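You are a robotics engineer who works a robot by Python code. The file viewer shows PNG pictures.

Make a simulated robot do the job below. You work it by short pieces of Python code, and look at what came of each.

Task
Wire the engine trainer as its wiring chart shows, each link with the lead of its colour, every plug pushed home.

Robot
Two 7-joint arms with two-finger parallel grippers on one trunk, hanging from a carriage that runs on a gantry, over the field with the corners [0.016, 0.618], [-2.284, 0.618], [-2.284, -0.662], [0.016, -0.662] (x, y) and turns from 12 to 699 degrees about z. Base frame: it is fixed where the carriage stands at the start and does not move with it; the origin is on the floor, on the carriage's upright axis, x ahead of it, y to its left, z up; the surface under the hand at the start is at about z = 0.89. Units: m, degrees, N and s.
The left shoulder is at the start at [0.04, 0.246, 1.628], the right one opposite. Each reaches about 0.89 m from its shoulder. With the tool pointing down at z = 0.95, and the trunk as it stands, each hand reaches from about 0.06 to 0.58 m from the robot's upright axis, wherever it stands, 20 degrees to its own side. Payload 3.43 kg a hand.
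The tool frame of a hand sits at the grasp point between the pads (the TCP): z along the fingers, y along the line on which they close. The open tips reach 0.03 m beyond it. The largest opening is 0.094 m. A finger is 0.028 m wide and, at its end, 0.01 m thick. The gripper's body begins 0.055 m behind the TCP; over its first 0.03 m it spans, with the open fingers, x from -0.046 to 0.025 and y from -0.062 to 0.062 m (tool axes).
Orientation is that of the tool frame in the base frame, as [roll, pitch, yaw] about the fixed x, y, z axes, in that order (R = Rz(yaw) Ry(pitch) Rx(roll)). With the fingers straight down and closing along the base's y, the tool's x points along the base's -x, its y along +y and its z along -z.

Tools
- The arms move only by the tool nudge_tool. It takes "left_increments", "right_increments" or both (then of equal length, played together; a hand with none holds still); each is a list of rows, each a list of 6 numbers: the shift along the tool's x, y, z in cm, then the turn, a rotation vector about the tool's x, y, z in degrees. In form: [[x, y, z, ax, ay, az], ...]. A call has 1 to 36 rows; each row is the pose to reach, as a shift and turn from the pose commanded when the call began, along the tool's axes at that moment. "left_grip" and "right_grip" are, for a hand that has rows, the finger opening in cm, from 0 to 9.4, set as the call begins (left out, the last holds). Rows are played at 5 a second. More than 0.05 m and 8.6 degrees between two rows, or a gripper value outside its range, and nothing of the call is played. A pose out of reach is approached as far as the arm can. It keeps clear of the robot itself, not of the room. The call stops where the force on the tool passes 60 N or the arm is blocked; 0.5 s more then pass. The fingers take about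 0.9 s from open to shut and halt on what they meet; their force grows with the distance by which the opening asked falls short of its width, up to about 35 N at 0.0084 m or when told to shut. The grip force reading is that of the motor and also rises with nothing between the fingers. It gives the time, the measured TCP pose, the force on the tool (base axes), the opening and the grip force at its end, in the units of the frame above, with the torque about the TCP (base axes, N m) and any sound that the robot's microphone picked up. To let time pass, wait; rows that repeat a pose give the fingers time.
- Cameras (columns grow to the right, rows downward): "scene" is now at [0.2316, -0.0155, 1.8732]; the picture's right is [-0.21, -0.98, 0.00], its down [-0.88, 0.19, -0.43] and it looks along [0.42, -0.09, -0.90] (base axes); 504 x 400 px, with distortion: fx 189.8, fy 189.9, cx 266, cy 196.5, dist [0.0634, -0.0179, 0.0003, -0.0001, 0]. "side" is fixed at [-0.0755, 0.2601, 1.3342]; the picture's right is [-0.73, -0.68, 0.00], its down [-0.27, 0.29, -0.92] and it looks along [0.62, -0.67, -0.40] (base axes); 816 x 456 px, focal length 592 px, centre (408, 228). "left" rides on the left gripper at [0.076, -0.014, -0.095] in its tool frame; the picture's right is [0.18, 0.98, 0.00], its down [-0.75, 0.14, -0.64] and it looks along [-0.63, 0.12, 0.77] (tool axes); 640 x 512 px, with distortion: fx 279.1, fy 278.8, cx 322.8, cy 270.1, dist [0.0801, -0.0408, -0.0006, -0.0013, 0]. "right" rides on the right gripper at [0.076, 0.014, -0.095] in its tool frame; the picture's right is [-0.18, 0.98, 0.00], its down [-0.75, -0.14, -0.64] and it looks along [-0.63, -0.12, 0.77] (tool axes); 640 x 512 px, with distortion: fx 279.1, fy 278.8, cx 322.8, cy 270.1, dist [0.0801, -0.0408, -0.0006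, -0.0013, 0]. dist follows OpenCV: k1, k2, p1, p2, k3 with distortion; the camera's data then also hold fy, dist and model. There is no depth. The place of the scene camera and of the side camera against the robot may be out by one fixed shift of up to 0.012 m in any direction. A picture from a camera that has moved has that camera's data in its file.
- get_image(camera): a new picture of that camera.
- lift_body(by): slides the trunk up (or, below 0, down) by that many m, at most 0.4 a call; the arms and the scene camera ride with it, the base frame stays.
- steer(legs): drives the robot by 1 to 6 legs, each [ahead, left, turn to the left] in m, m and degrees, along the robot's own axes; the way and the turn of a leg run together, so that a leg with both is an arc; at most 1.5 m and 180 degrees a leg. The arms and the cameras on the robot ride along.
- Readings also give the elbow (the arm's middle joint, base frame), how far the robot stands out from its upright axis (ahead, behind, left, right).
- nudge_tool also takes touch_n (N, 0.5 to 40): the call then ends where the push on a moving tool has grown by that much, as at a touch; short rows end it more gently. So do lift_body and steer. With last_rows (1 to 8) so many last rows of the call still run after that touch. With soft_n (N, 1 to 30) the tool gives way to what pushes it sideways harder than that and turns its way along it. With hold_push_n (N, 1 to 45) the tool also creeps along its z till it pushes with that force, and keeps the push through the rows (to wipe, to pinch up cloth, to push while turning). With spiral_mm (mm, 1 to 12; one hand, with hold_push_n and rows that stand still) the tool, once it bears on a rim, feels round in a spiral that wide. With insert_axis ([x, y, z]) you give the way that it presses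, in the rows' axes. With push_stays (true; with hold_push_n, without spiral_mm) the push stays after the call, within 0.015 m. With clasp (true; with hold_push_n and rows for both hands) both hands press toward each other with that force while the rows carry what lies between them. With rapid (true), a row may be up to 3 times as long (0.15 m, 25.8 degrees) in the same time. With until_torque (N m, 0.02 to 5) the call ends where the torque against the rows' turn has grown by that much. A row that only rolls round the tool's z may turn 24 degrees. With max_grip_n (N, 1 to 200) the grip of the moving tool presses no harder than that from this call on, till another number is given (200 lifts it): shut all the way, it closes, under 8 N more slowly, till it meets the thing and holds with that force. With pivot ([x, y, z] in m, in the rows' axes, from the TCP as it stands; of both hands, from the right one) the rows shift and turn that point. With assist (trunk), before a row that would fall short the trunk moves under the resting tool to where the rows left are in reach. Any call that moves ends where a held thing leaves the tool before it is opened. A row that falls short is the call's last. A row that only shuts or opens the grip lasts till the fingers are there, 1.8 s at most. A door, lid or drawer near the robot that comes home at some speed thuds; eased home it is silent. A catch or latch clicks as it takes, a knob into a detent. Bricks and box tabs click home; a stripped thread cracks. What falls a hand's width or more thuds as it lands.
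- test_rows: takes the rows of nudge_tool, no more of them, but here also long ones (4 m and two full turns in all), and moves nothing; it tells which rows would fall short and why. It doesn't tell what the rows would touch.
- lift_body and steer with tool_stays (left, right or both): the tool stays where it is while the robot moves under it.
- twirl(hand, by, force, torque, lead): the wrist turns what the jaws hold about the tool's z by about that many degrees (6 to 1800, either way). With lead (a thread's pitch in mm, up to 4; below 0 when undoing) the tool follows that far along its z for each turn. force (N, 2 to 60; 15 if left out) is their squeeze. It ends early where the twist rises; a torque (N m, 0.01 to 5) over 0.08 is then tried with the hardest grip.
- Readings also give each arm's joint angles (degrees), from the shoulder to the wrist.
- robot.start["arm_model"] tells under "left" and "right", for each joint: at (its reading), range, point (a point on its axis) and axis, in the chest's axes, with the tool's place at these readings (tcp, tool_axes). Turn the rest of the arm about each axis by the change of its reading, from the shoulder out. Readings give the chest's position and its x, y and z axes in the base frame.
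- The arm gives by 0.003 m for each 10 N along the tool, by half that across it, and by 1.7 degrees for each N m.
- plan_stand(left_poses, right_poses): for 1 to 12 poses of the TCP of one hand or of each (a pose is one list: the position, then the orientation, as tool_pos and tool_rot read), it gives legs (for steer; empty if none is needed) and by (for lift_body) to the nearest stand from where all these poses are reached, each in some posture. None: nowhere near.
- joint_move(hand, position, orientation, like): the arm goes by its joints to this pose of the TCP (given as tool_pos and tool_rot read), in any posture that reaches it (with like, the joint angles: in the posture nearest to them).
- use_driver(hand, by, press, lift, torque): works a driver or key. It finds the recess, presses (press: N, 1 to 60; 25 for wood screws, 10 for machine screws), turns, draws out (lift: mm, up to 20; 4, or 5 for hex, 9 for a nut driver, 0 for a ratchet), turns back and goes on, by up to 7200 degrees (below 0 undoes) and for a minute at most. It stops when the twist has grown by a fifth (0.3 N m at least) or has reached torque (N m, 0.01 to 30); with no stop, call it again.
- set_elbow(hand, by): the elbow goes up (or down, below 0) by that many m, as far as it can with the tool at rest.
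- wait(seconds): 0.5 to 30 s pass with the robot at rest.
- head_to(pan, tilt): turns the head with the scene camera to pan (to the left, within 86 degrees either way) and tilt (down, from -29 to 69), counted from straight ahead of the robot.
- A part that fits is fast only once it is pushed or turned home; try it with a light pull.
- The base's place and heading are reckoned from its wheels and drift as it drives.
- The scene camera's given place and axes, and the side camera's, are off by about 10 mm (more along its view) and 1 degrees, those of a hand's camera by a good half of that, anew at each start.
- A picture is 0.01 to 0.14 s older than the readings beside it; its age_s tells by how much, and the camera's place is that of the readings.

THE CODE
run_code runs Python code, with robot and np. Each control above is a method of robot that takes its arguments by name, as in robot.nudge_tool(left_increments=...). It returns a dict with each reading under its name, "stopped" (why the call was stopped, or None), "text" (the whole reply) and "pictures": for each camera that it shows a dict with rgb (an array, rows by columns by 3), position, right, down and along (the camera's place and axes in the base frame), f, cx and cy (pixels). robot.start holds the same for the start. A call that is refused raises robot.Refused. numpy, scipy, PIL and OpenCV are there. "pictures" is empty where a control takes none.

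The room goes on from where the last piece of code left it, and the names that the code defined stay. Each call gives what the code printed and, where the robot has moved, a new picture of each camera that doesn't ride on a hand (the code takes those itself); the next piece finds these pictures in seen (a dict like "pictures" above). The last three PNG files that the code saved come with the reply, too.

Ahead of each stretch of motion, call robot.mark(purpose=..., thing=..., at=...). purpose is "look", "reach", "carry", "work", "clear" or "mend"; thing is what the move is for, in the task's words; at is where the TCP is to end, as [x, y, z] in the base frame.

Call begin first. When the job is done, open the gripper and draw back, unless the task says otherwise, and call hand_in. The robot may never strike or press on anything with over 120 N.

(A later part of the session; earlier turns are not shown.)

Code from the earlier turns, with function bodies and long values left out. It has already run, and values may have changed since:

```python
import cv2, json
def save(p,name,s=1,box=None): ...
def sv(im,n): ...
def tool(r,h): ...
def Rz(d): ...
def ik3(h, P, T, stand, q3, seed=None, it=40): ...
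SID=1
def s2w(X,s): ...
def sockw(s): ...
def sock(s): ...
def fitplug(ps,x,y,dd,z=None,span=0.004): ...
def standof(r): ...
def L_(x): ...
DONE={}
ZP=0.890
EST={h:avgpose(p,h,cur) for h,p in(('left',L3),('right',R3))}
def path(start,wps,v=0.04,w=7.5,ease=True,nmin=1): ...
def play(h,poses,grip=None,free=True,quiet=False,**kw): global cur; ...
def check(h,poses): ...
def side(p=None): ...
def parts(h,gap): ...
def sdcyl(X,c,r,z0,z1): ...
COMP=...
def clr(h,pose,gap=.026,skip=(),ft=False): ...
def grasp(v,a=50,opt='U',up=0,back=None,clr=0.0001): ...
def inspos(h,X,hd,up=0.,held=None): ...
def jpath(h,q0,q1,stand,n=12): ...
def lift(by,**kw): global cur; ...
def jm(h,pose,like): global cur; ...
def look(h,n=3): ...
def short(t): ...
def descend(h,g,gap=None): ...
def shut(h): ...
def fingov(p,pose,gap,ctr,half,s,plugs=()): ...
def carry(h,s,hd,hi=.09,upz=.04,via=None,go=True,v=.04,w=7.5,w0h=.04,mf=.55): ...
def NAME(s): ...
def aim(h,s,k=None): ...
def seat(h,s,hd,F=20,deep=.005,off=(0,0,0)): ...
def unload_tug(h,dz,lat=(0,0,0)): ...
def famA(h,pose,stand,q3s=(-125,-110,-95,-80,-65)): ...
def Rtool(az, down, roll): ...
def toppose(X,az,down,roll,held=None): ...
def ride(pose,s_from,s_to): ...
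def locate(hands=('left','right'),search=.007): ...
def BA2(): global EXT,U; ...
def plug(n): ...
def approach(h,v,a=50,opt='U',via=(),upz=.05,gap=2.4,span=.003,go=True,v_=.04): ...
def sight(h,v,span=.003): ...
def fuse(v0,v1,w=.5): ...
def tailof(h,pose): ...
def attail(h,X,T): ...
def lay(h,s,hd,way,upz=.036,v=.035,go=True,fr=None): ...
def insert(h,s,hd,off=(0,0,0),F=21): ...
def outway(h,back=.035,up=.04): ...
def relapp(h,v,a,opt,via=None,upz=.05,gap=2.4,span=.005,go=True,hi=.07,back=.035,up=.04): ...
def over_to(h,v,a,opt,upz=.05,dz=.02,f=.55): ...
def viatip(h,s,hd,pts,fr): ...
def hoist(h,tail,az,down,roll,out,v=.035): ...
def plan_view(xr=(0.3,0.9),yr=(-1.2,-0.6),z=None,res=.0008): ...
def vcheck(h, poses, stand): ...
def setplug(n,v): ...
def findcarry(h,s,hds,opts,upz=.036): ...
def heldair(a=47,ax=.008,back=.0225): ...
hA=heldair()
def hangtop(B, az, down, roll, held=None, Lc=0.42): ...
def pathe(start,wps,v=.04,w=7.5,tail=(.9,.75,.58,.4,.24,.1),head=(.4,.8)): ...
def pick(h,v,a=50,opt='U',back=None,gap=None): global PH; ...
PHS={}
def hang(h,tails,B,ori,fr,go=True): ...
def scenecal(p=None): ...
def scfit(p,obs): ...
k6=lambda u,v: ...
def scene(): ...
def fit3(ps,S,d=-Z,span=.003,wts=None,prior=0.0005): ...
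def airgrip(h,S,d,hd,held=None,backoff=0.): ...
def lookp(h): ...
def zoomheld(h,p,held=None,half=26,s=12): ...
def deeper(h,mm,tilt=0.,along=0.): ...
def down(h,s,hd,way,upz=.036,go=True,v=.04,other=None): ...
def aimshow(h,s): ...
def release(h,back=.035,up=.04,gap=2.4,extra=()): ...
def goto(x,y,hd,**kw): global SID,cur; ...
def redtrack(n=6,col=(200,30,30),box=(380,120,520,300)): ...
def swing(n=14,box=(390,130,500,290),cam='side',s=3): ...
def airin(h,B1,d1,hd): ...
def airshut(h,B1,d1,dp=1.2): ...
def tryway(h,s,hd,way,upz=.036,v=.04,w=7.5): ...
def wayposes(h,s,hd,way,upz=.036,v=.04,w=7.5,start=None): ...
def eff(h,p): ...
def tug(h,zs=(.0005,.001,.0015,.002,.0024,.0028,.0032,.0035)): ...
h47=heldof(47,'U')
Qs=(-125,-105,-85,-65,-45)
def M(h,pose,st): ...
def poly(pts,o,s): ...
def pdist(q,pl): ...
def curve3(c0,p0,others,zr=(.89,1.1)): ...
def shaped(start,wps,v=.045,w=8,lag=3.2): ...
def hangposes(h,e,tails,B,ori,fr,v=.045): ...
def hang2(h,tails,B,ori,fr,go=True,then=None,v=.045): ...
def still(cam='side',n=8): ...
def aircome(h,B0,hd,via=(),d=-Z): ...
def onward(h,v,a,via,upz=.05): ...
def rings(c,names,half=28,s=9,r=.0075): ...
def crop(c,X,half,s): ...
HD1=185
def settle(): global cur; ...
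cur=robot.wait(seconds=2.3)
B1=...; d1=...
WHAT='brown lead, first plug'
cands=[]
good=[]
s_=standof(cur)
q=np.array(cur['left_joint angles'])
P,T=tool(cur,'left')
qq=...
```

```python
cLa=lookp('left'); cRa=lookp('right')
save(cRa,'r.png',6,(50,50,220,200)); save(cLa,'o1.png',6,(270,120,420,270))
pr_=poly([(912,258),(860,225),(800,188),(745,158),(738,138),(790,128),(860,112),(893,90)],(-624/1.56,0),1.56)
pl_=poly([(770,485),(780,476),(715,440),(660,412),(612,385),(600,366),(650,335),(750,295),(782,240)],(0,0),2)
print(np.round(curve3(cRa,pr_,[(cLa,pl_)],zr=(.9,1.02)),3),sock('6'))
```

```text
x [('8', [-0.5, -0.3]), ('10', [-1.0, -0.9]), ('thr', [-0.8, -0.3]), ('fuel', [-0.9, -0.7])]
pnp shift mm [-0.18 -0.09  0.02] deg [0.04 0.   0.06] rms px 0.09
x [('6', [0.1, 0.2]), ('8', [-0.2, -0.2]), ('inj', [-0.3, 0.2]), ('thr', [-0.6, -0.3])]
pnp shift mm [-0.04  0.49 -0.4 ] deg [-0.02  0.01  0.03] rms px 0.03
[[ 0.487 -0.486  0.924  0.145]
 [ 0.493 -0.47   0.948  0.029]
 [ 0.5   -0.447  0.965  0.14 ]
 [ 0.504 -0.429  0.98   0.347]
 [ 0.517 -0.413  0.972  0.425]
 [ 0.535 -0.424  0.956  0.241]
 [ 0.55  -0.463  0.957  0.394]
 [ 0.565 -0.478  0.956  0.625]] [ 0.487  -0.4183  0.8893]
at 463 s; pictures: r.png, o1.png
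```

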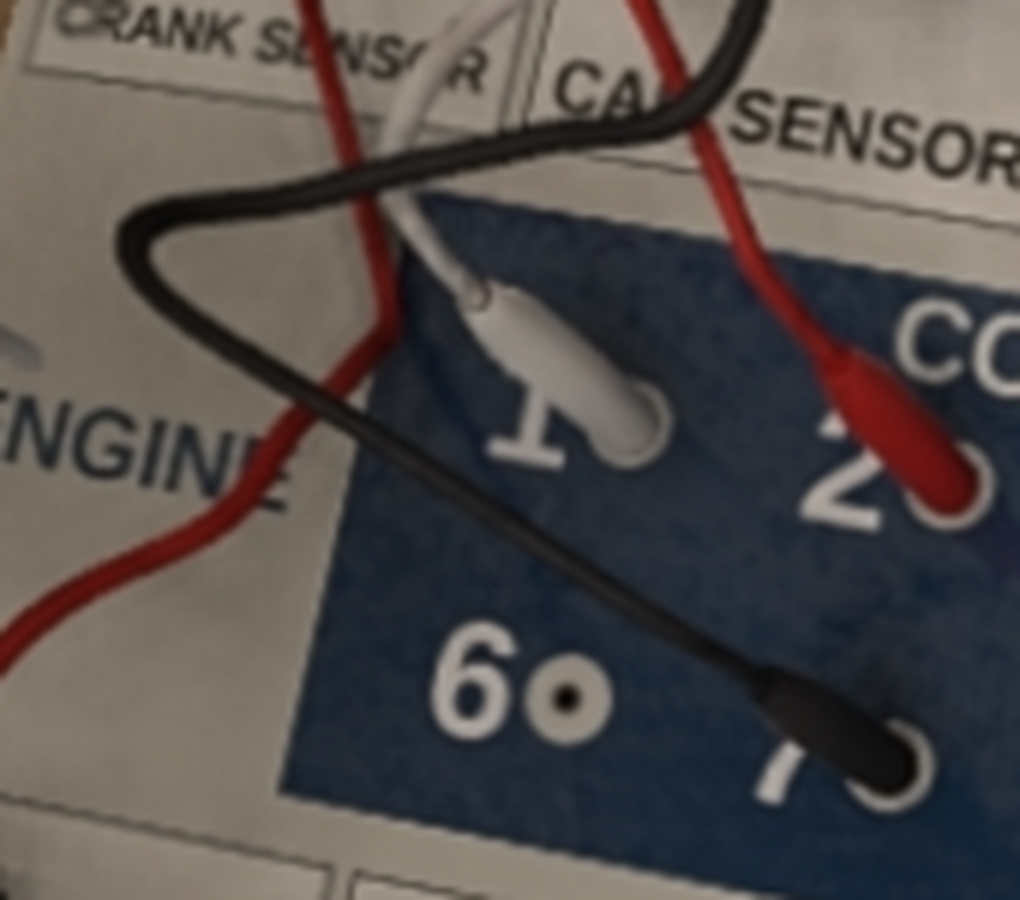

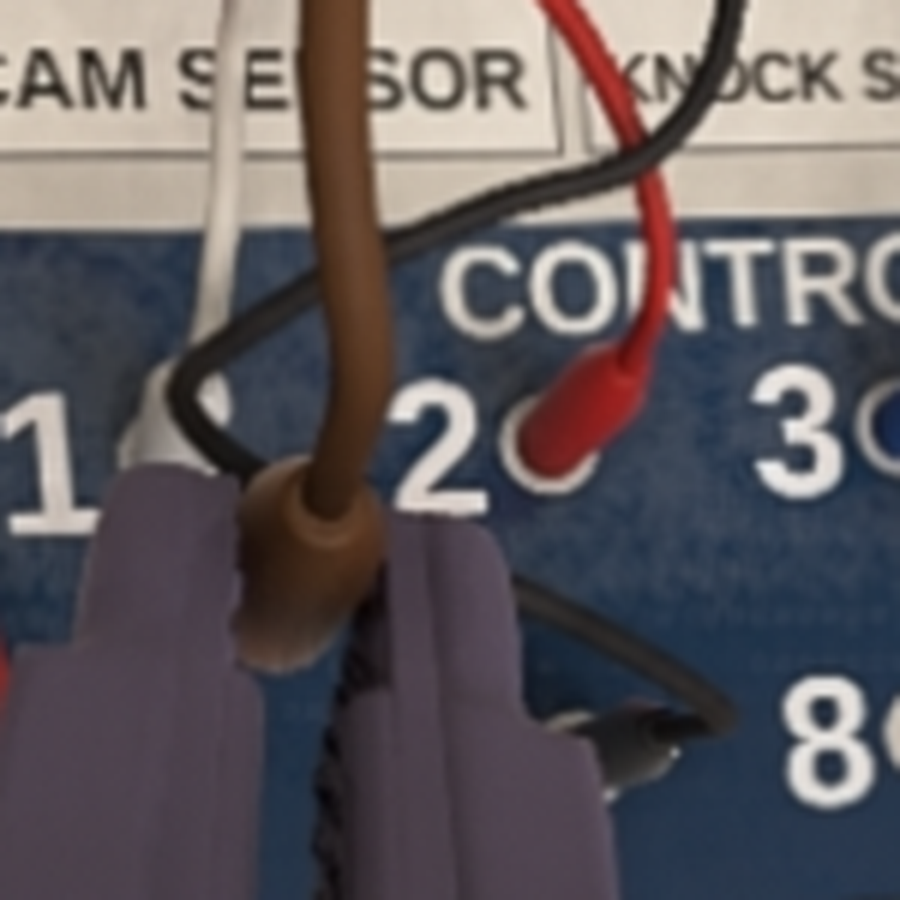

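```python
HD1=180; X=sock('6'); X[2]=ZP
ps=path(EST['left'],[inspos('left',X+[-.009,.002,0],HD1-4,.075),inspos('left',X,HD1,.042)],v=.02,w=4); fin=inspos('left',X,HD1,0)
t=check('left',ps+[inspos('left',X,HD1,u) for u in(.03,.015,0,-.004)]); print(len(ps),t)
if t.startswith('every'):
    robot.mark(purpose='carry',thing=WHAT+' to '+NAME('6'),at=L_(ps[-1][0])); play('left',ps,touch_n=6); p=aimshow('left','6')
```

```text
6 every row is in reach
t 466.0 left n 6 stop: None err mm [-1.4  0.2 -1. ] deg 0.1 F [-0.4, -0.3, 0.1] gap 0.0098 35.4 q [56, 37, -125, 114, 72, -93, -113] []
x [('8', [-1.3, 0.3]), ('10', [-1.9, 0.0])]
pnp shift mm [ 0.19 -0.47 -0.35] deg [0.03 0.   0.26] rms px 0.02
tip - socket mm [-0.4 -0.1 27. ] lean deg 0.0
at 466 s; pictures: scene, side, o1.png, r.png, s.png
```

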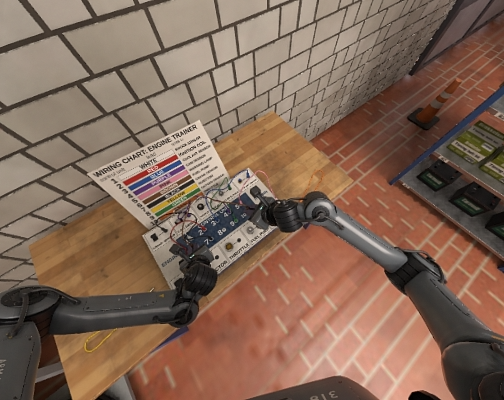

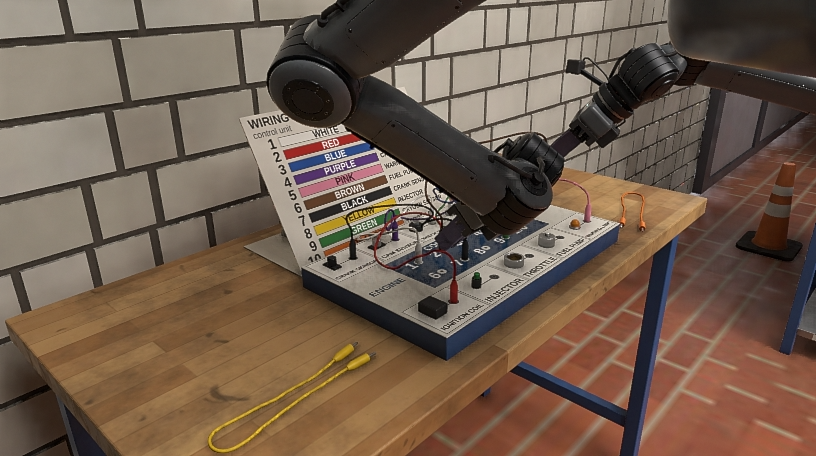

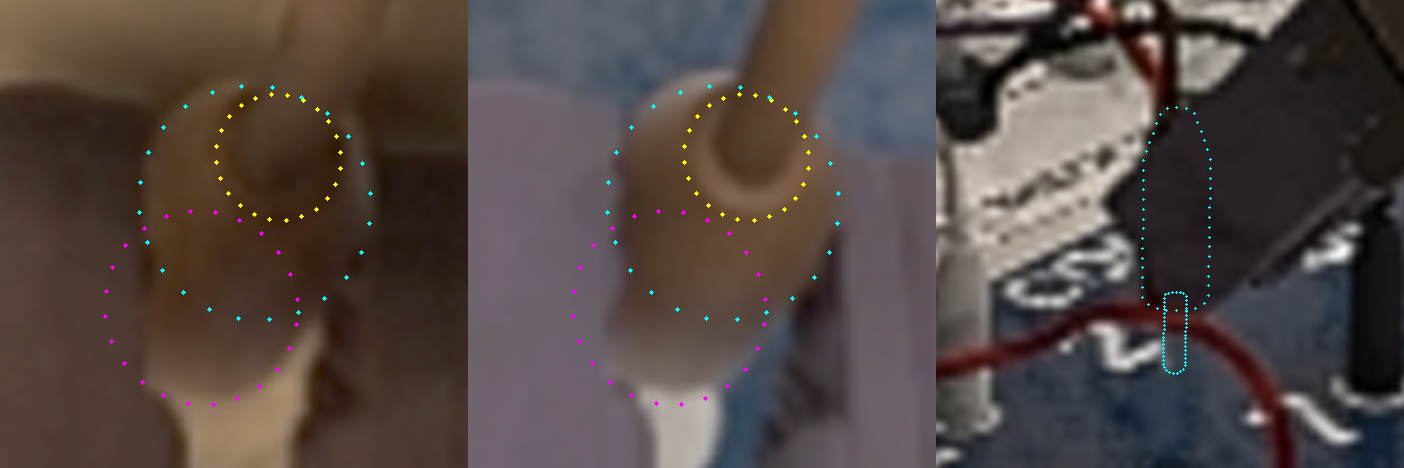

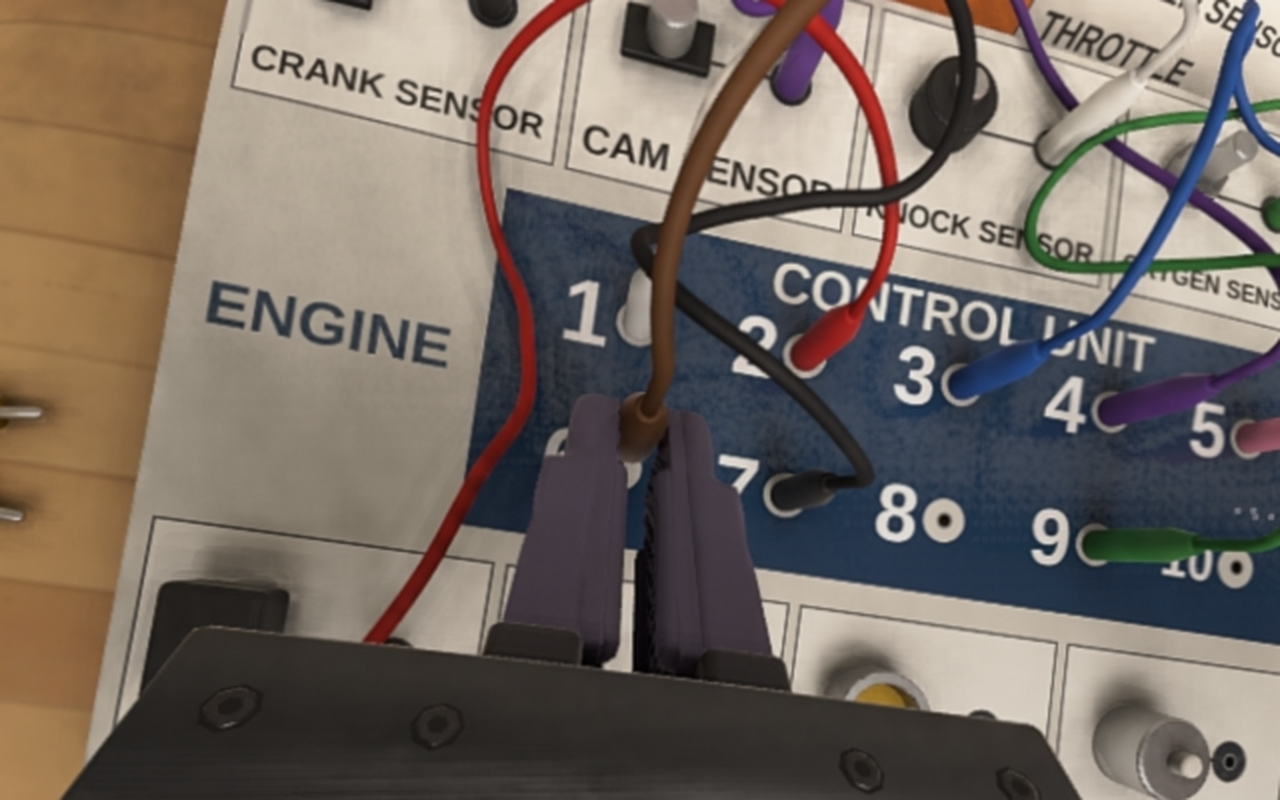

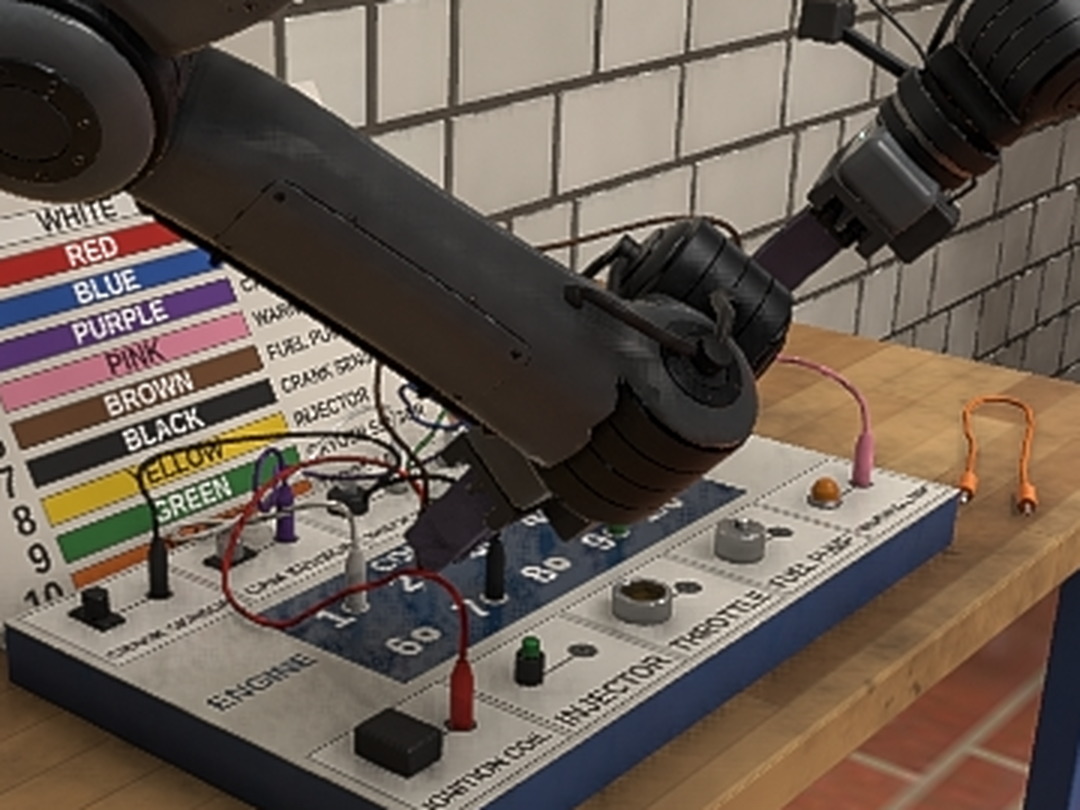

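```python
q=np.array(cur['left_joint angles']); qq,m,pts=ik3('left',*fin,s_,q[2],q,60); print(np.round(qq),np.round(pts[3:],3))
if pts[4:,2].min()>.99 or (pts[4:6,2].min()>.99):
    ok=insert('left','6',HD1); print(ok); print(cur['left_joint angles'])
```

```text
[  48.   22. -125.   94.  127.  -95. -164.] [[ 0.414 -0.227  1.194]
 [ 0.283 -0.397  1.007]
 [ 0.332 -0.418  1.063]
 [ 0.37  -0.418  1.023]]
t 467.7 left n 4 stop: None err mm [-0.7  0.7  0.8] deg 0.2 F [1.0, -0.1, -0.2] gap 0.0098 34.6 q [47, 38, -116, 110, 66, -88, -112] []
t 472.3 press: stopped in row 3 (left hand): it sank and bears again, or is held from two sides; the commanded pose is now the measured one F [1.8, -1.2, -0.9] tq [-0.05, -0.06, -0.01] gap 0.0098 shoulder mm -1.0 {'left_mean force': [-2.08, 0.65, 8.38], 'right_mean force': [0.08, -0.01, -0.11], 'the left tool went since the first touch': [-0.0019, 0.0004, -0.0167], 'heard': 'snap', 'stopped in row 3 (left hand)': 'it sank and bears again, or is held from two sides; the commanded pose is now the measured one'}
x [('8', [-0.8, 0.6])]
pnp shift mm [ 0.72 -0.57  0.08] deg [-0.   -0.    0.01] rms px 0.0
seated: shoulder - socket mm [ 1.2  0.1 -1. ] in tool y -0.13
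t 473.4 tug: stopped in row 3 ( F [2.1, -2.3, -0.1] rose mm 0.0 None None
True
[54.6, 31.9, -131.2, 105.1, 67.3, -89.9, -100.8]
at 473 s; pictures: scene, side
```

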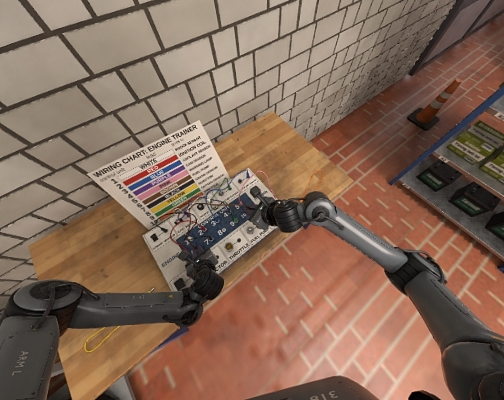

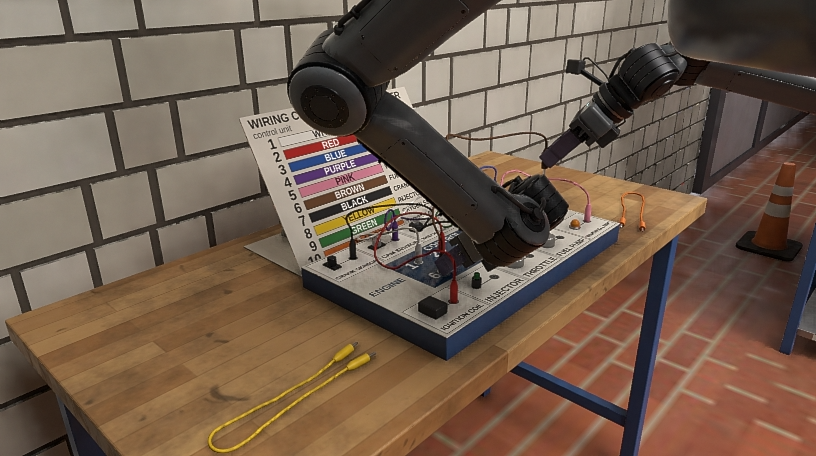

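```python
P,T=EST['left']; b=-T[:,2]
def outs(turn,up=.06,back=.03):
    return [(P+b*back,Rz(turn*.25)@T),(P+b*(back+.015)+[0,.005,up],Rz(turn)@T)]
pk=(np.array([.48,-.27,1.07]),Rtool(-60,48,-105)); vY=plug('yellow1')
for turn in(0,-15,-25):
    poses=path(EST['left'],outs(turn)+[pk],v=.035); nxt=path(pk,[grasp(vY,47,'U',.05)],w=8)+[grasp(vY,47,'U')]
    print(turn,len(poses),short(check('left',poses+nxt)),np.min([clr('left',p,skip=('6',)) for p in poses],0))
```

```text
0 12 OK [  8  25 114]
-15 12 OK [  8  25 114]
-25 13 left row 6, 7, 8, 9, 10, 11, 12, 13, 14, 15, 16, 17, 18, 19, 20, 21, 22, 23, 24, 25, 26, 27 (row 6: joint 3 at; short by 0.011 m and 5.0 degree [  8  25 114]
at 473 s; pictures: scene, side
```

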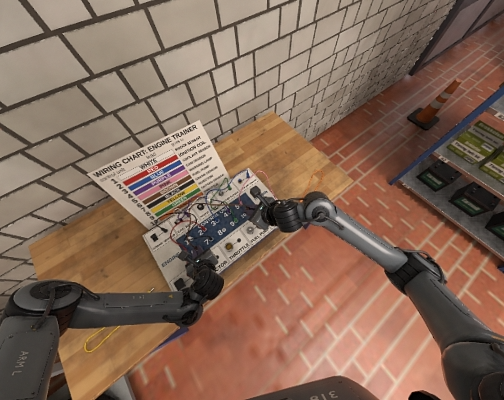

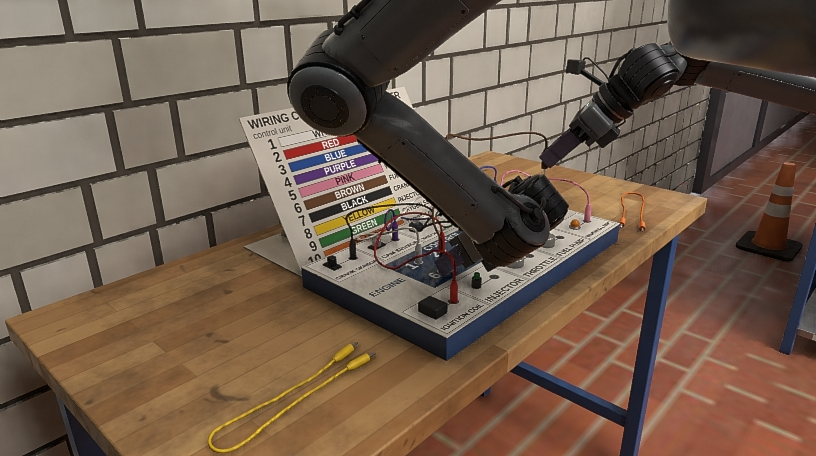

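```python
poses=[EST['left']]*3+path(EST['left'],outs(-7)+[pk],v=.035); t=check('left',poses[3:]); print(short(t))
if t.startswith('every'):
    robot.mark(purpose='clear',thing='plug pushed home',at=L_(pk[0])); play('left',poses,grip=2.4)
    if np.linalg.norm(tool(cur,'left')[0]-pk[0])<.01:
        WHAT='brown lead, second plug'
        if down('right','fuel',190,[((.413,-.67,1.01),None)],v=.03): p=aimshow('right','fuel')
```

```text
OK
t 478.7 left n 15 stop: None err mm [-2.4  0.9  1.2] deg 0.4 F [0.4, -0.5, -0.3] gap 0.0237 0.0 q [40, 101, -85, 134, -7, -12, -35] []
6 OK hand clear [ 22  91 168] to other hand 0.34 span [0.39 0.41 0.42]
t 480.3 right n 6 stop: None err mm [0.9 0.5 0.4] deg 0.2 F [0.3, 0.1, -0.2] gap 0.0105 34.8 q [15, 34, -50, 108, -22, -44, -133] []
x [('8', [0.1, -0.1]), ('10', [-0.2, -0.1]), ('inj', [0.3, -0.1]), ('thr', [-0.1, -0.0])]
pnp shift mm [ 0.65 -0.13  0.01] deg [-0.    0.04  0.21] rms px 0.04
tip - socket mm [ 0.8 -0.2 21.8] lean deg 0.1
at 480 s; pictures: scene, side, o1.png, r.png, s.png
```

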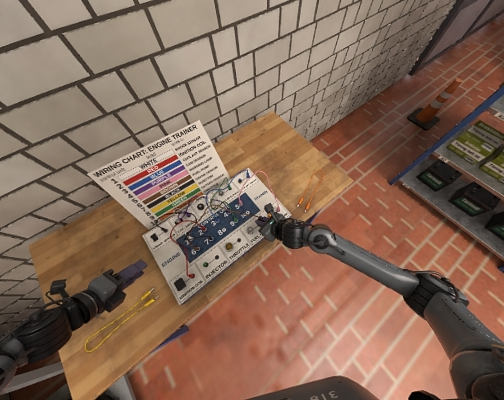

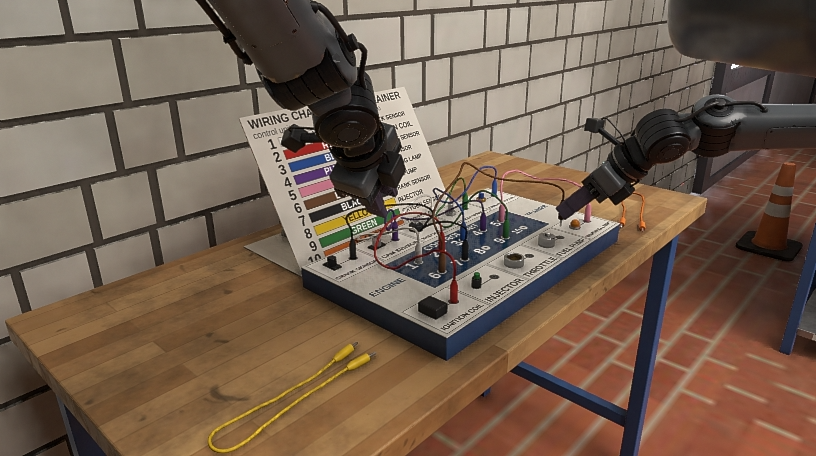

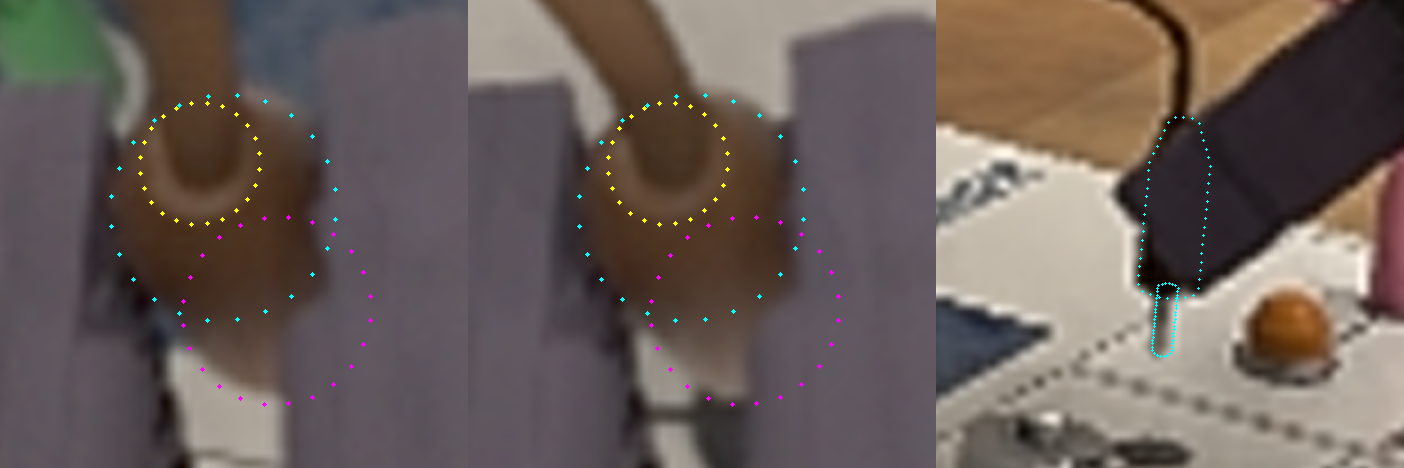

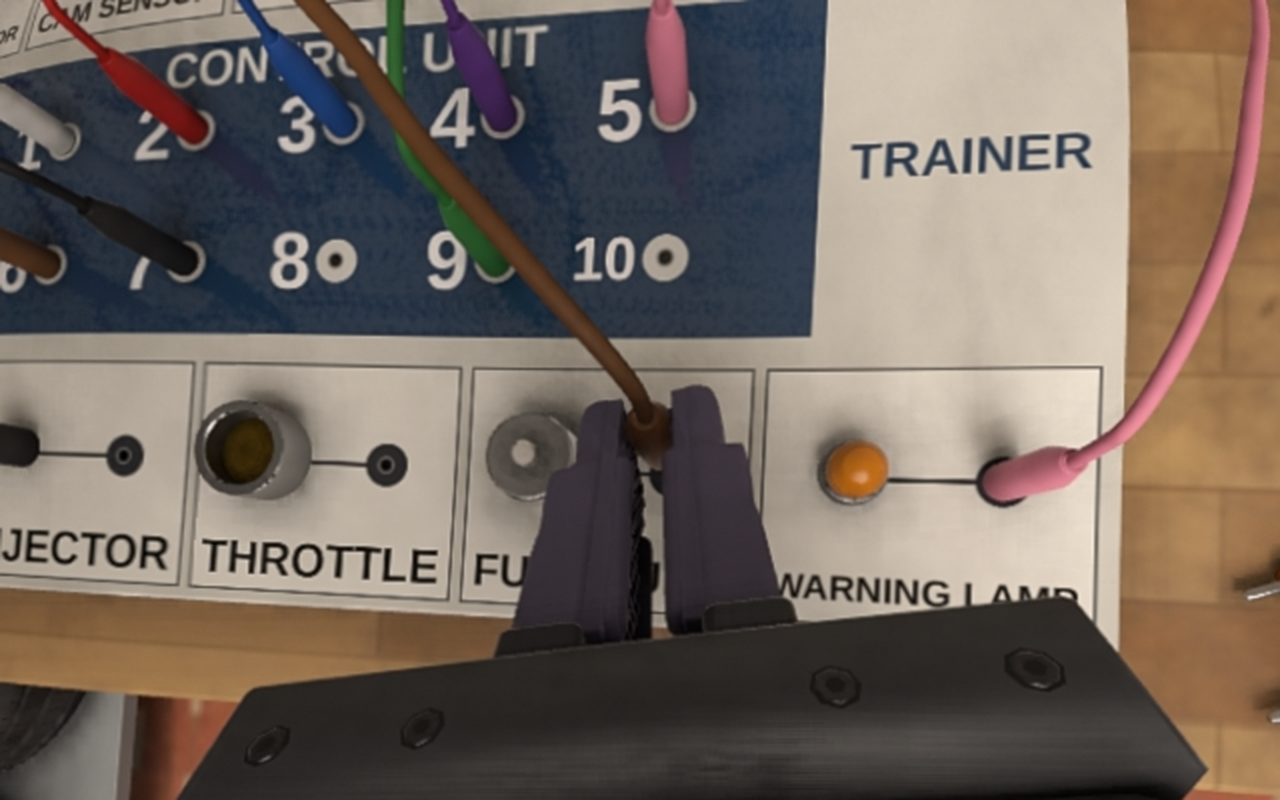

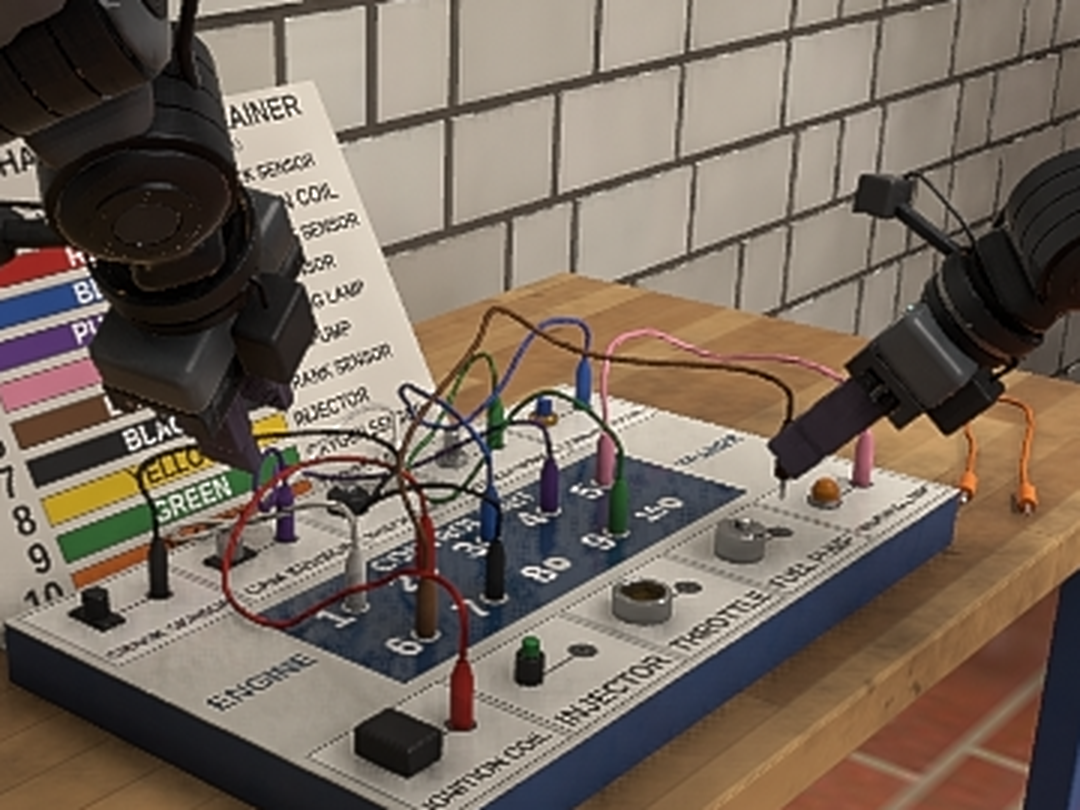

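```python
ok=insert('right','fuel',190); print(ok)
P,T=EST['right']; f=parts('right',.024)[0]@T.T+P; print('finger to pump mm',round(1000*sdcyl(s2w(f,SID),sockw('fuel')+[0,.045,0],COMP['fuel'][0],ZP,ZP+COMP['fuel'][1]).min(),1),COMP)
s_=standof(cur)
for s in('inj','8'):
  for hd in(150,160,170,180,195,210):
    pL=inspos('left',sock(s),hd,0,h47); pR=inspos('right',sock(s),hd,0,hA); m,q,_=famA('left',pL,s_,Qs)
    print(s,hd,'L',round(m),np.round(q).astype(int).tolist(),clr('left',pL,.024),'R',M('right',pR,s_),clr('right',pR,.024))
```

```text
t 481.8 right n 4 stop: None err mm [-1.5  1.2  0.9] deg 0.4 F [1.0, 0.3, -1.0] gap 0.0105 35.3 q [13, 33, -51, 105, -18, -42, -136] []
t 486.1 press: stopped in row 3 (right hand): it sank and bears again, or is held from two sides; the commanded pose is now the measured one F [1.5, -0.9, -0.1] tq [-0.05, -0.05, -0.05] gap 0.0105 shoulder mm -1.2 {'left_mean force': [-0.07, -0.03, -0.08], 'right_mean force': [-1.61, -0.15, 7.38], 'the right tool went since the first touch': [-0.0009, 0.0001, -0.0065], 'heard': 'snap', 'stopped in row 3 (right hand)': 'it sank and bears again, or is held from two sides; the commanded pose is now the measured one'}
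x [('8', [0.5, 0.7]), ('10', [0.5, 0.2]), ('thr', [0.2, 0.7])]
pnp shift mm [-0.02 -0.14 -0.64] deg [-0.01  0.    0.01] rms px 0.01
seated: shoulder - socket mm [ 0.   0.3 -1.1] in tool y -0.27
t 487.9 tug: NO STOP F [4.3, -0.8, -0.8] rose mm 0.1 None None
False
finger to pump mm 3.1 {'inj': (0.009, 0.034), 'thr': (0.02, 0.018), 'fuel': (0.019, 0.026), 'warn': (0.013, 0.024), 'knock': (0.015, 0.024), 'oxy': (0.012, 0.038), 'cool': (0.012, 0.028)}
inj 150 L 26 [30, 43, -105, 115, 58, -62, -135] [2, 50, 120] R 8 [2, 49, 127]
inj 160 L 22 [63, 30, -125, 115, -36, -83, -19] [2, 55, 120] R 4 [3, 54, 129]
inj 170 L 25 [47, 34, -105, 113, -36, -90, -28] [2, 59, 121] R 28 [3, 59, 130]
inj 180 L 19 [43, 33, -105, 111, -4, -96, -52] [2, 62, 121] R 33 [3, 62, 131]
inj 195 L 10 [30, 29, -85, 106, -16, -105, -43] [2, 57, 123] R 37 [3, 57, 132]
inj 210 L 2 [19, 20, -65, 98, -32, -113, -30] [2, 50, 126] R 42 [3, 49, 133]
8 150 L 40 [31, 37, -85, 104, 21, -63, -115] [2, 29, 115] R 20 [3, 30, 126]
8 160 L 44 [28, 31, -85, 100, 38, -70, -124] [2, 29, 116] R 27 [3, 30, 124]
8 170 L 20 [59, 19, -105, 93, -64, -74, -2] [2, 29, 118] R 33 [3, 30, 121]
8 180 L 26 [39, 25, -85, 95, -23, -89, -51] [2, 29, 119] R 37 [3, 30, 120]
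8 195 L 15 [32, 12, -65, 82, -60, -100, -20] [2, 30, 122] R 41 [3, 31, 118]
8 210 L 10 [31, 10, -65, 78, -29, -105, -38] [2, 21, 121] R 43 [3, 22, 116]
at 488 s; pictures: scene, side
```

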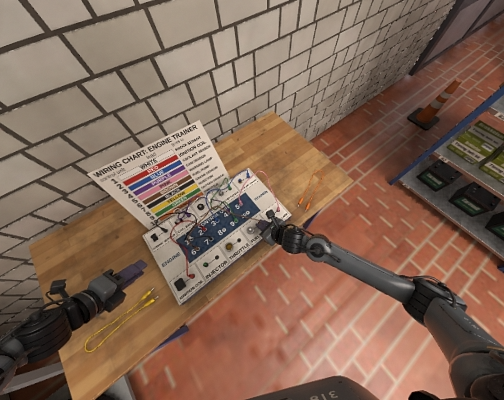

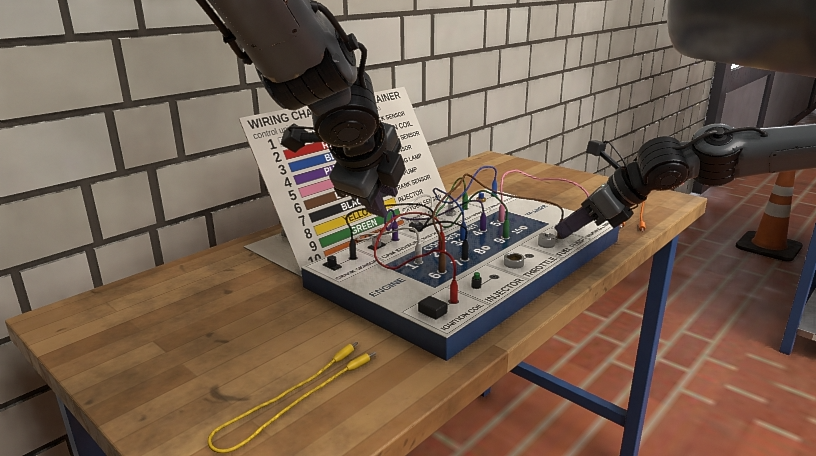

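```python
DONE['fuel']='brown'
def fingcomp(h,pose,s,gap):
    P,T=pose; f=np.vstack(parts(h,gap)[:2])@T.T+P; return round(1000*sdcyl(s2w(f,SID),sockw(s)+[0,.045,0],COMP[s][0],ZP,ZP+COMP[s][1]).min(),1)
print([(hd,fingcomp('left',inspos('left',sock('inj'),hd,0,h47),'inj',.022)) for hd in(140,145,150,155,160)])
pk=(np.array([.31,-.70,1.10]),Rtool(15,47,180))
if release('right',up=.05,gap=2.1,extra=[pk]):
    WHAT='yellow lead, first plug'
    cRa=lookp('right'); save(cRa,'r.png',2,(0,0,640,400)); cS=side()
    for n in('yellow0','yellow1'): print(n,plug(n),fitplug(cS,*plug(n),span=.004))
    vA=plug('yellow1')
    vN=approach('left',vA,47,via=[(np.array([.47,-.19,1.02]),Rtool(-75,47,-40))]); print(vA)
```

```text
[(140, np.float64(-1.3)), (145, np.float64(0.9)), (150, np.float64(3.0)), (155, np.float64(5.0)), (160, np.float64(6.3))]
t 491.6 right n 11 stop: None err mm [-1.2  1.2  3.7] deg 0.2 F [0.7, -0.2, 0.2] gap 0.0214 0.0 q [20, 51, -39, 135, -56, -42, -96] []
x [('8', [-0.8, 1.3]), ('10', [-1.0, 1.2]), ('inj', [-0.8, 1.5]), ('thr', [-0.9, 1.4])]
pnp shift mm [ 1.2  -1.52 -0.28] deg [-0.03 -0.01  0.07] rms px 0.02
yellow0 [  0.4405  -0.2008 -92.8744] [  0.4412  -0.2015 -91.8049]
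yellow1 [  0.4748  -0.2009 -81.3744] [  0.4738  -0.1996 -84.0475]
13 OK way [50 99 75] grasp [70, 49, 25]
t 494.6 left n 13 stop: None err mm [-2.1  0.6  0.9] deg 0.3 F [0.2, 0.8, -0.4] gap 0.0237 0.1 q [32, 89, -100, 100, 9, 24, 45] []
plug [  0.4742  -0.1972 -82.3209] shift [-0.6  3.7 -0.9]
[  0.4748  -0.2009 -81.3744]
at 495 s; pictures: scene, side, r.png, o1.png
```

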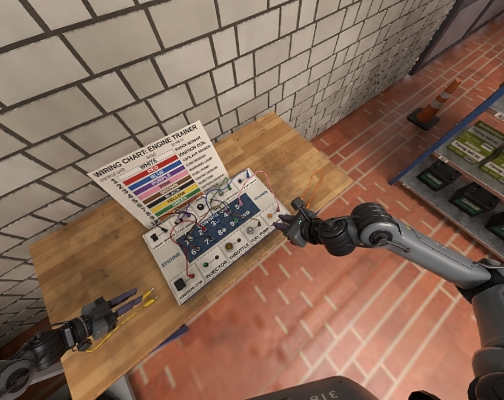

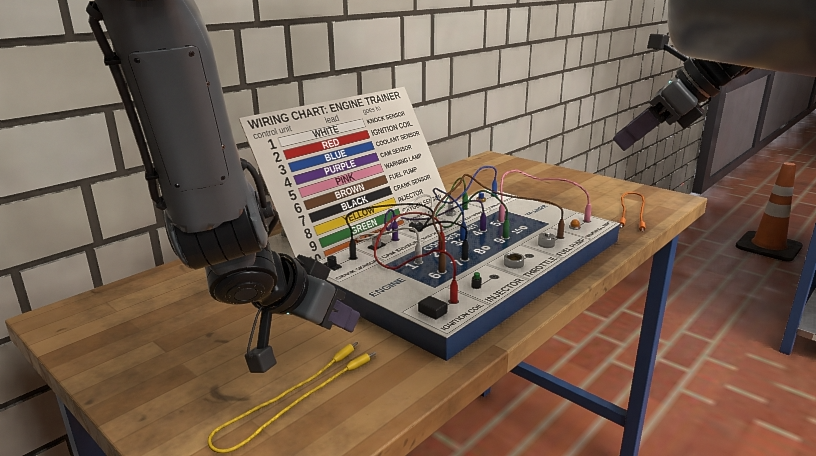

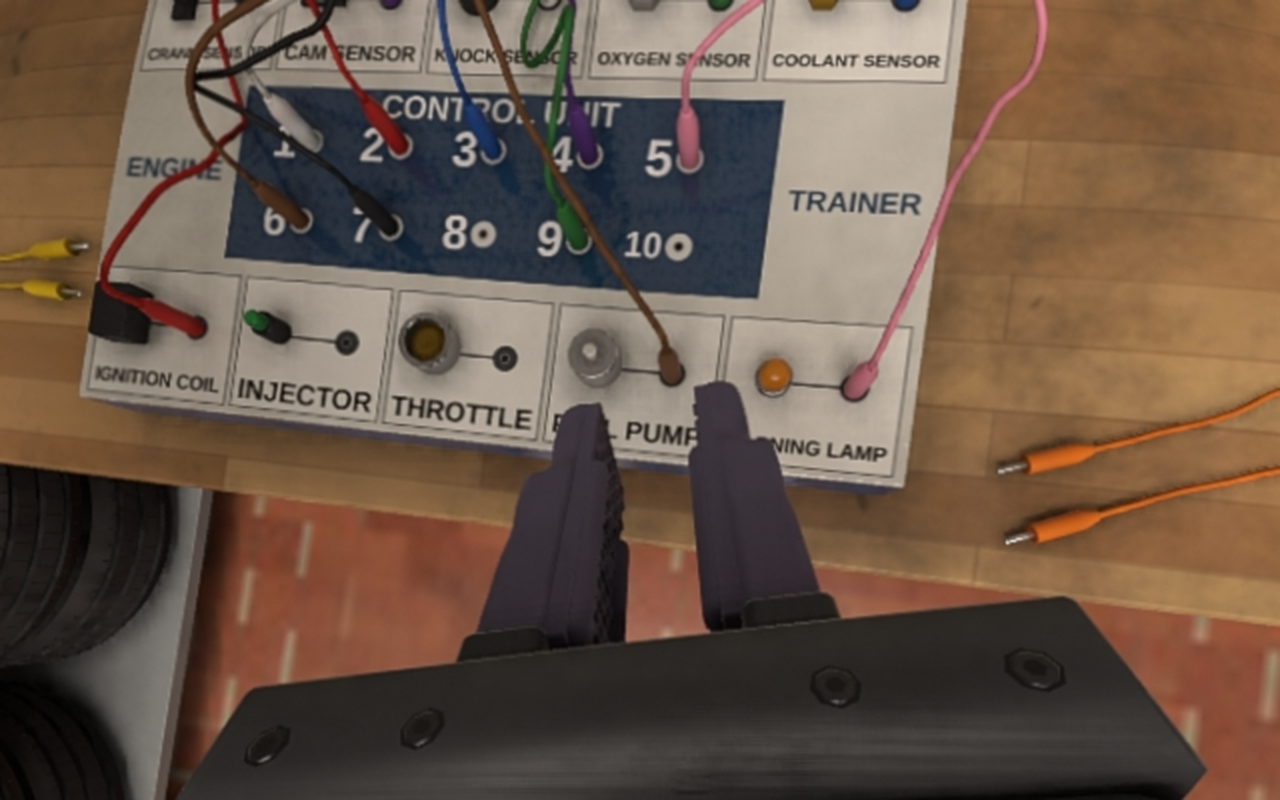

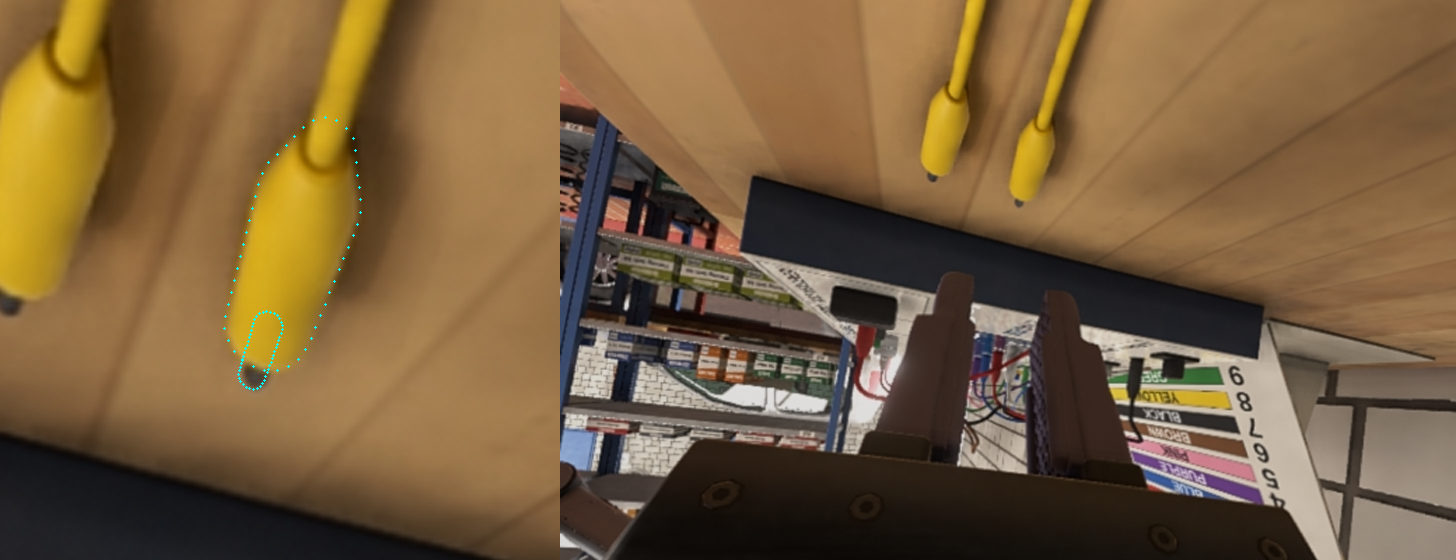

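```python
vP=np.array([.4745,-.1993,-82.3])
ok=pick('left',vP,47,gap=2.0)
sv(np.hstack([zoomheld('left',PHS['left']),cv2.resize(PHS['left']['rgb'][:400],(998,624),interpolation=cv2.INTER_CUBIC)]),'o1.png')
B,ori=(.47,-.65,1.10),(-115,10,-75)
TL=(([(.50,-.14,1.22),(.56,-.22,1.41),(.53,-.42,1.48)],[.55,.9,1.]),([(.53,-.16,1.22),(.60,-.25,1.41),(.55,-.45,1.47)],[.6,.95,1.]),([(.55,-.17,1.20),(.62,-.27,1.40),(.56,-.47,1.47)],[.7,1.,1.]))
HD1=155
wayY=[((.47,-.59,1.35),(-90,28,-130)),((.44,-.49,1.19),(-55,45,-172)),((.412,-.46,1.05),None)]
for tails,fr in TL: hang2('left',tails,B,ori,fr,go=False,then=('inj',HD1,wayY))
```

```text
t 497.3 left n 7 stop: None err mm [-1.7 -0.1  1.4] deg 0.3 F [-0.7, 1.1, 1.0] gap 0.0199 0.0 q [29, 81, -101, 91, 14, 26, 46] []
t 498.0 left n 1 stop: None err mm [-0.9  0.   0.2] deg 0.1 F [-1.0, 0.0, 0.3] gap 0.01 34.7 q [29, 81, -101, 91, 14, 26, 46] []
dz 0.8 held True
29 OK | left row 21, 22, 23, 24 (row 21: joint 4, 5 at its end (1 is at the shoulder); short by 0.006 m and 1.0 degree [73 57 33]
29 OK | left row 21, 22, 23, 24 (row 21: joint 4, 5 at its end (1 is at the shoulder); short by 0.006 m and 1.0 degree [73 57 33]
30 OK | left row 22, 23, 24, 25 (row 22: joint 4, 5 at its end (1 is at the shoulder); short by 0.006 m and 1.0 degree [73 57 33]
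at 498 s; pictures: scene, side, o1.png
```

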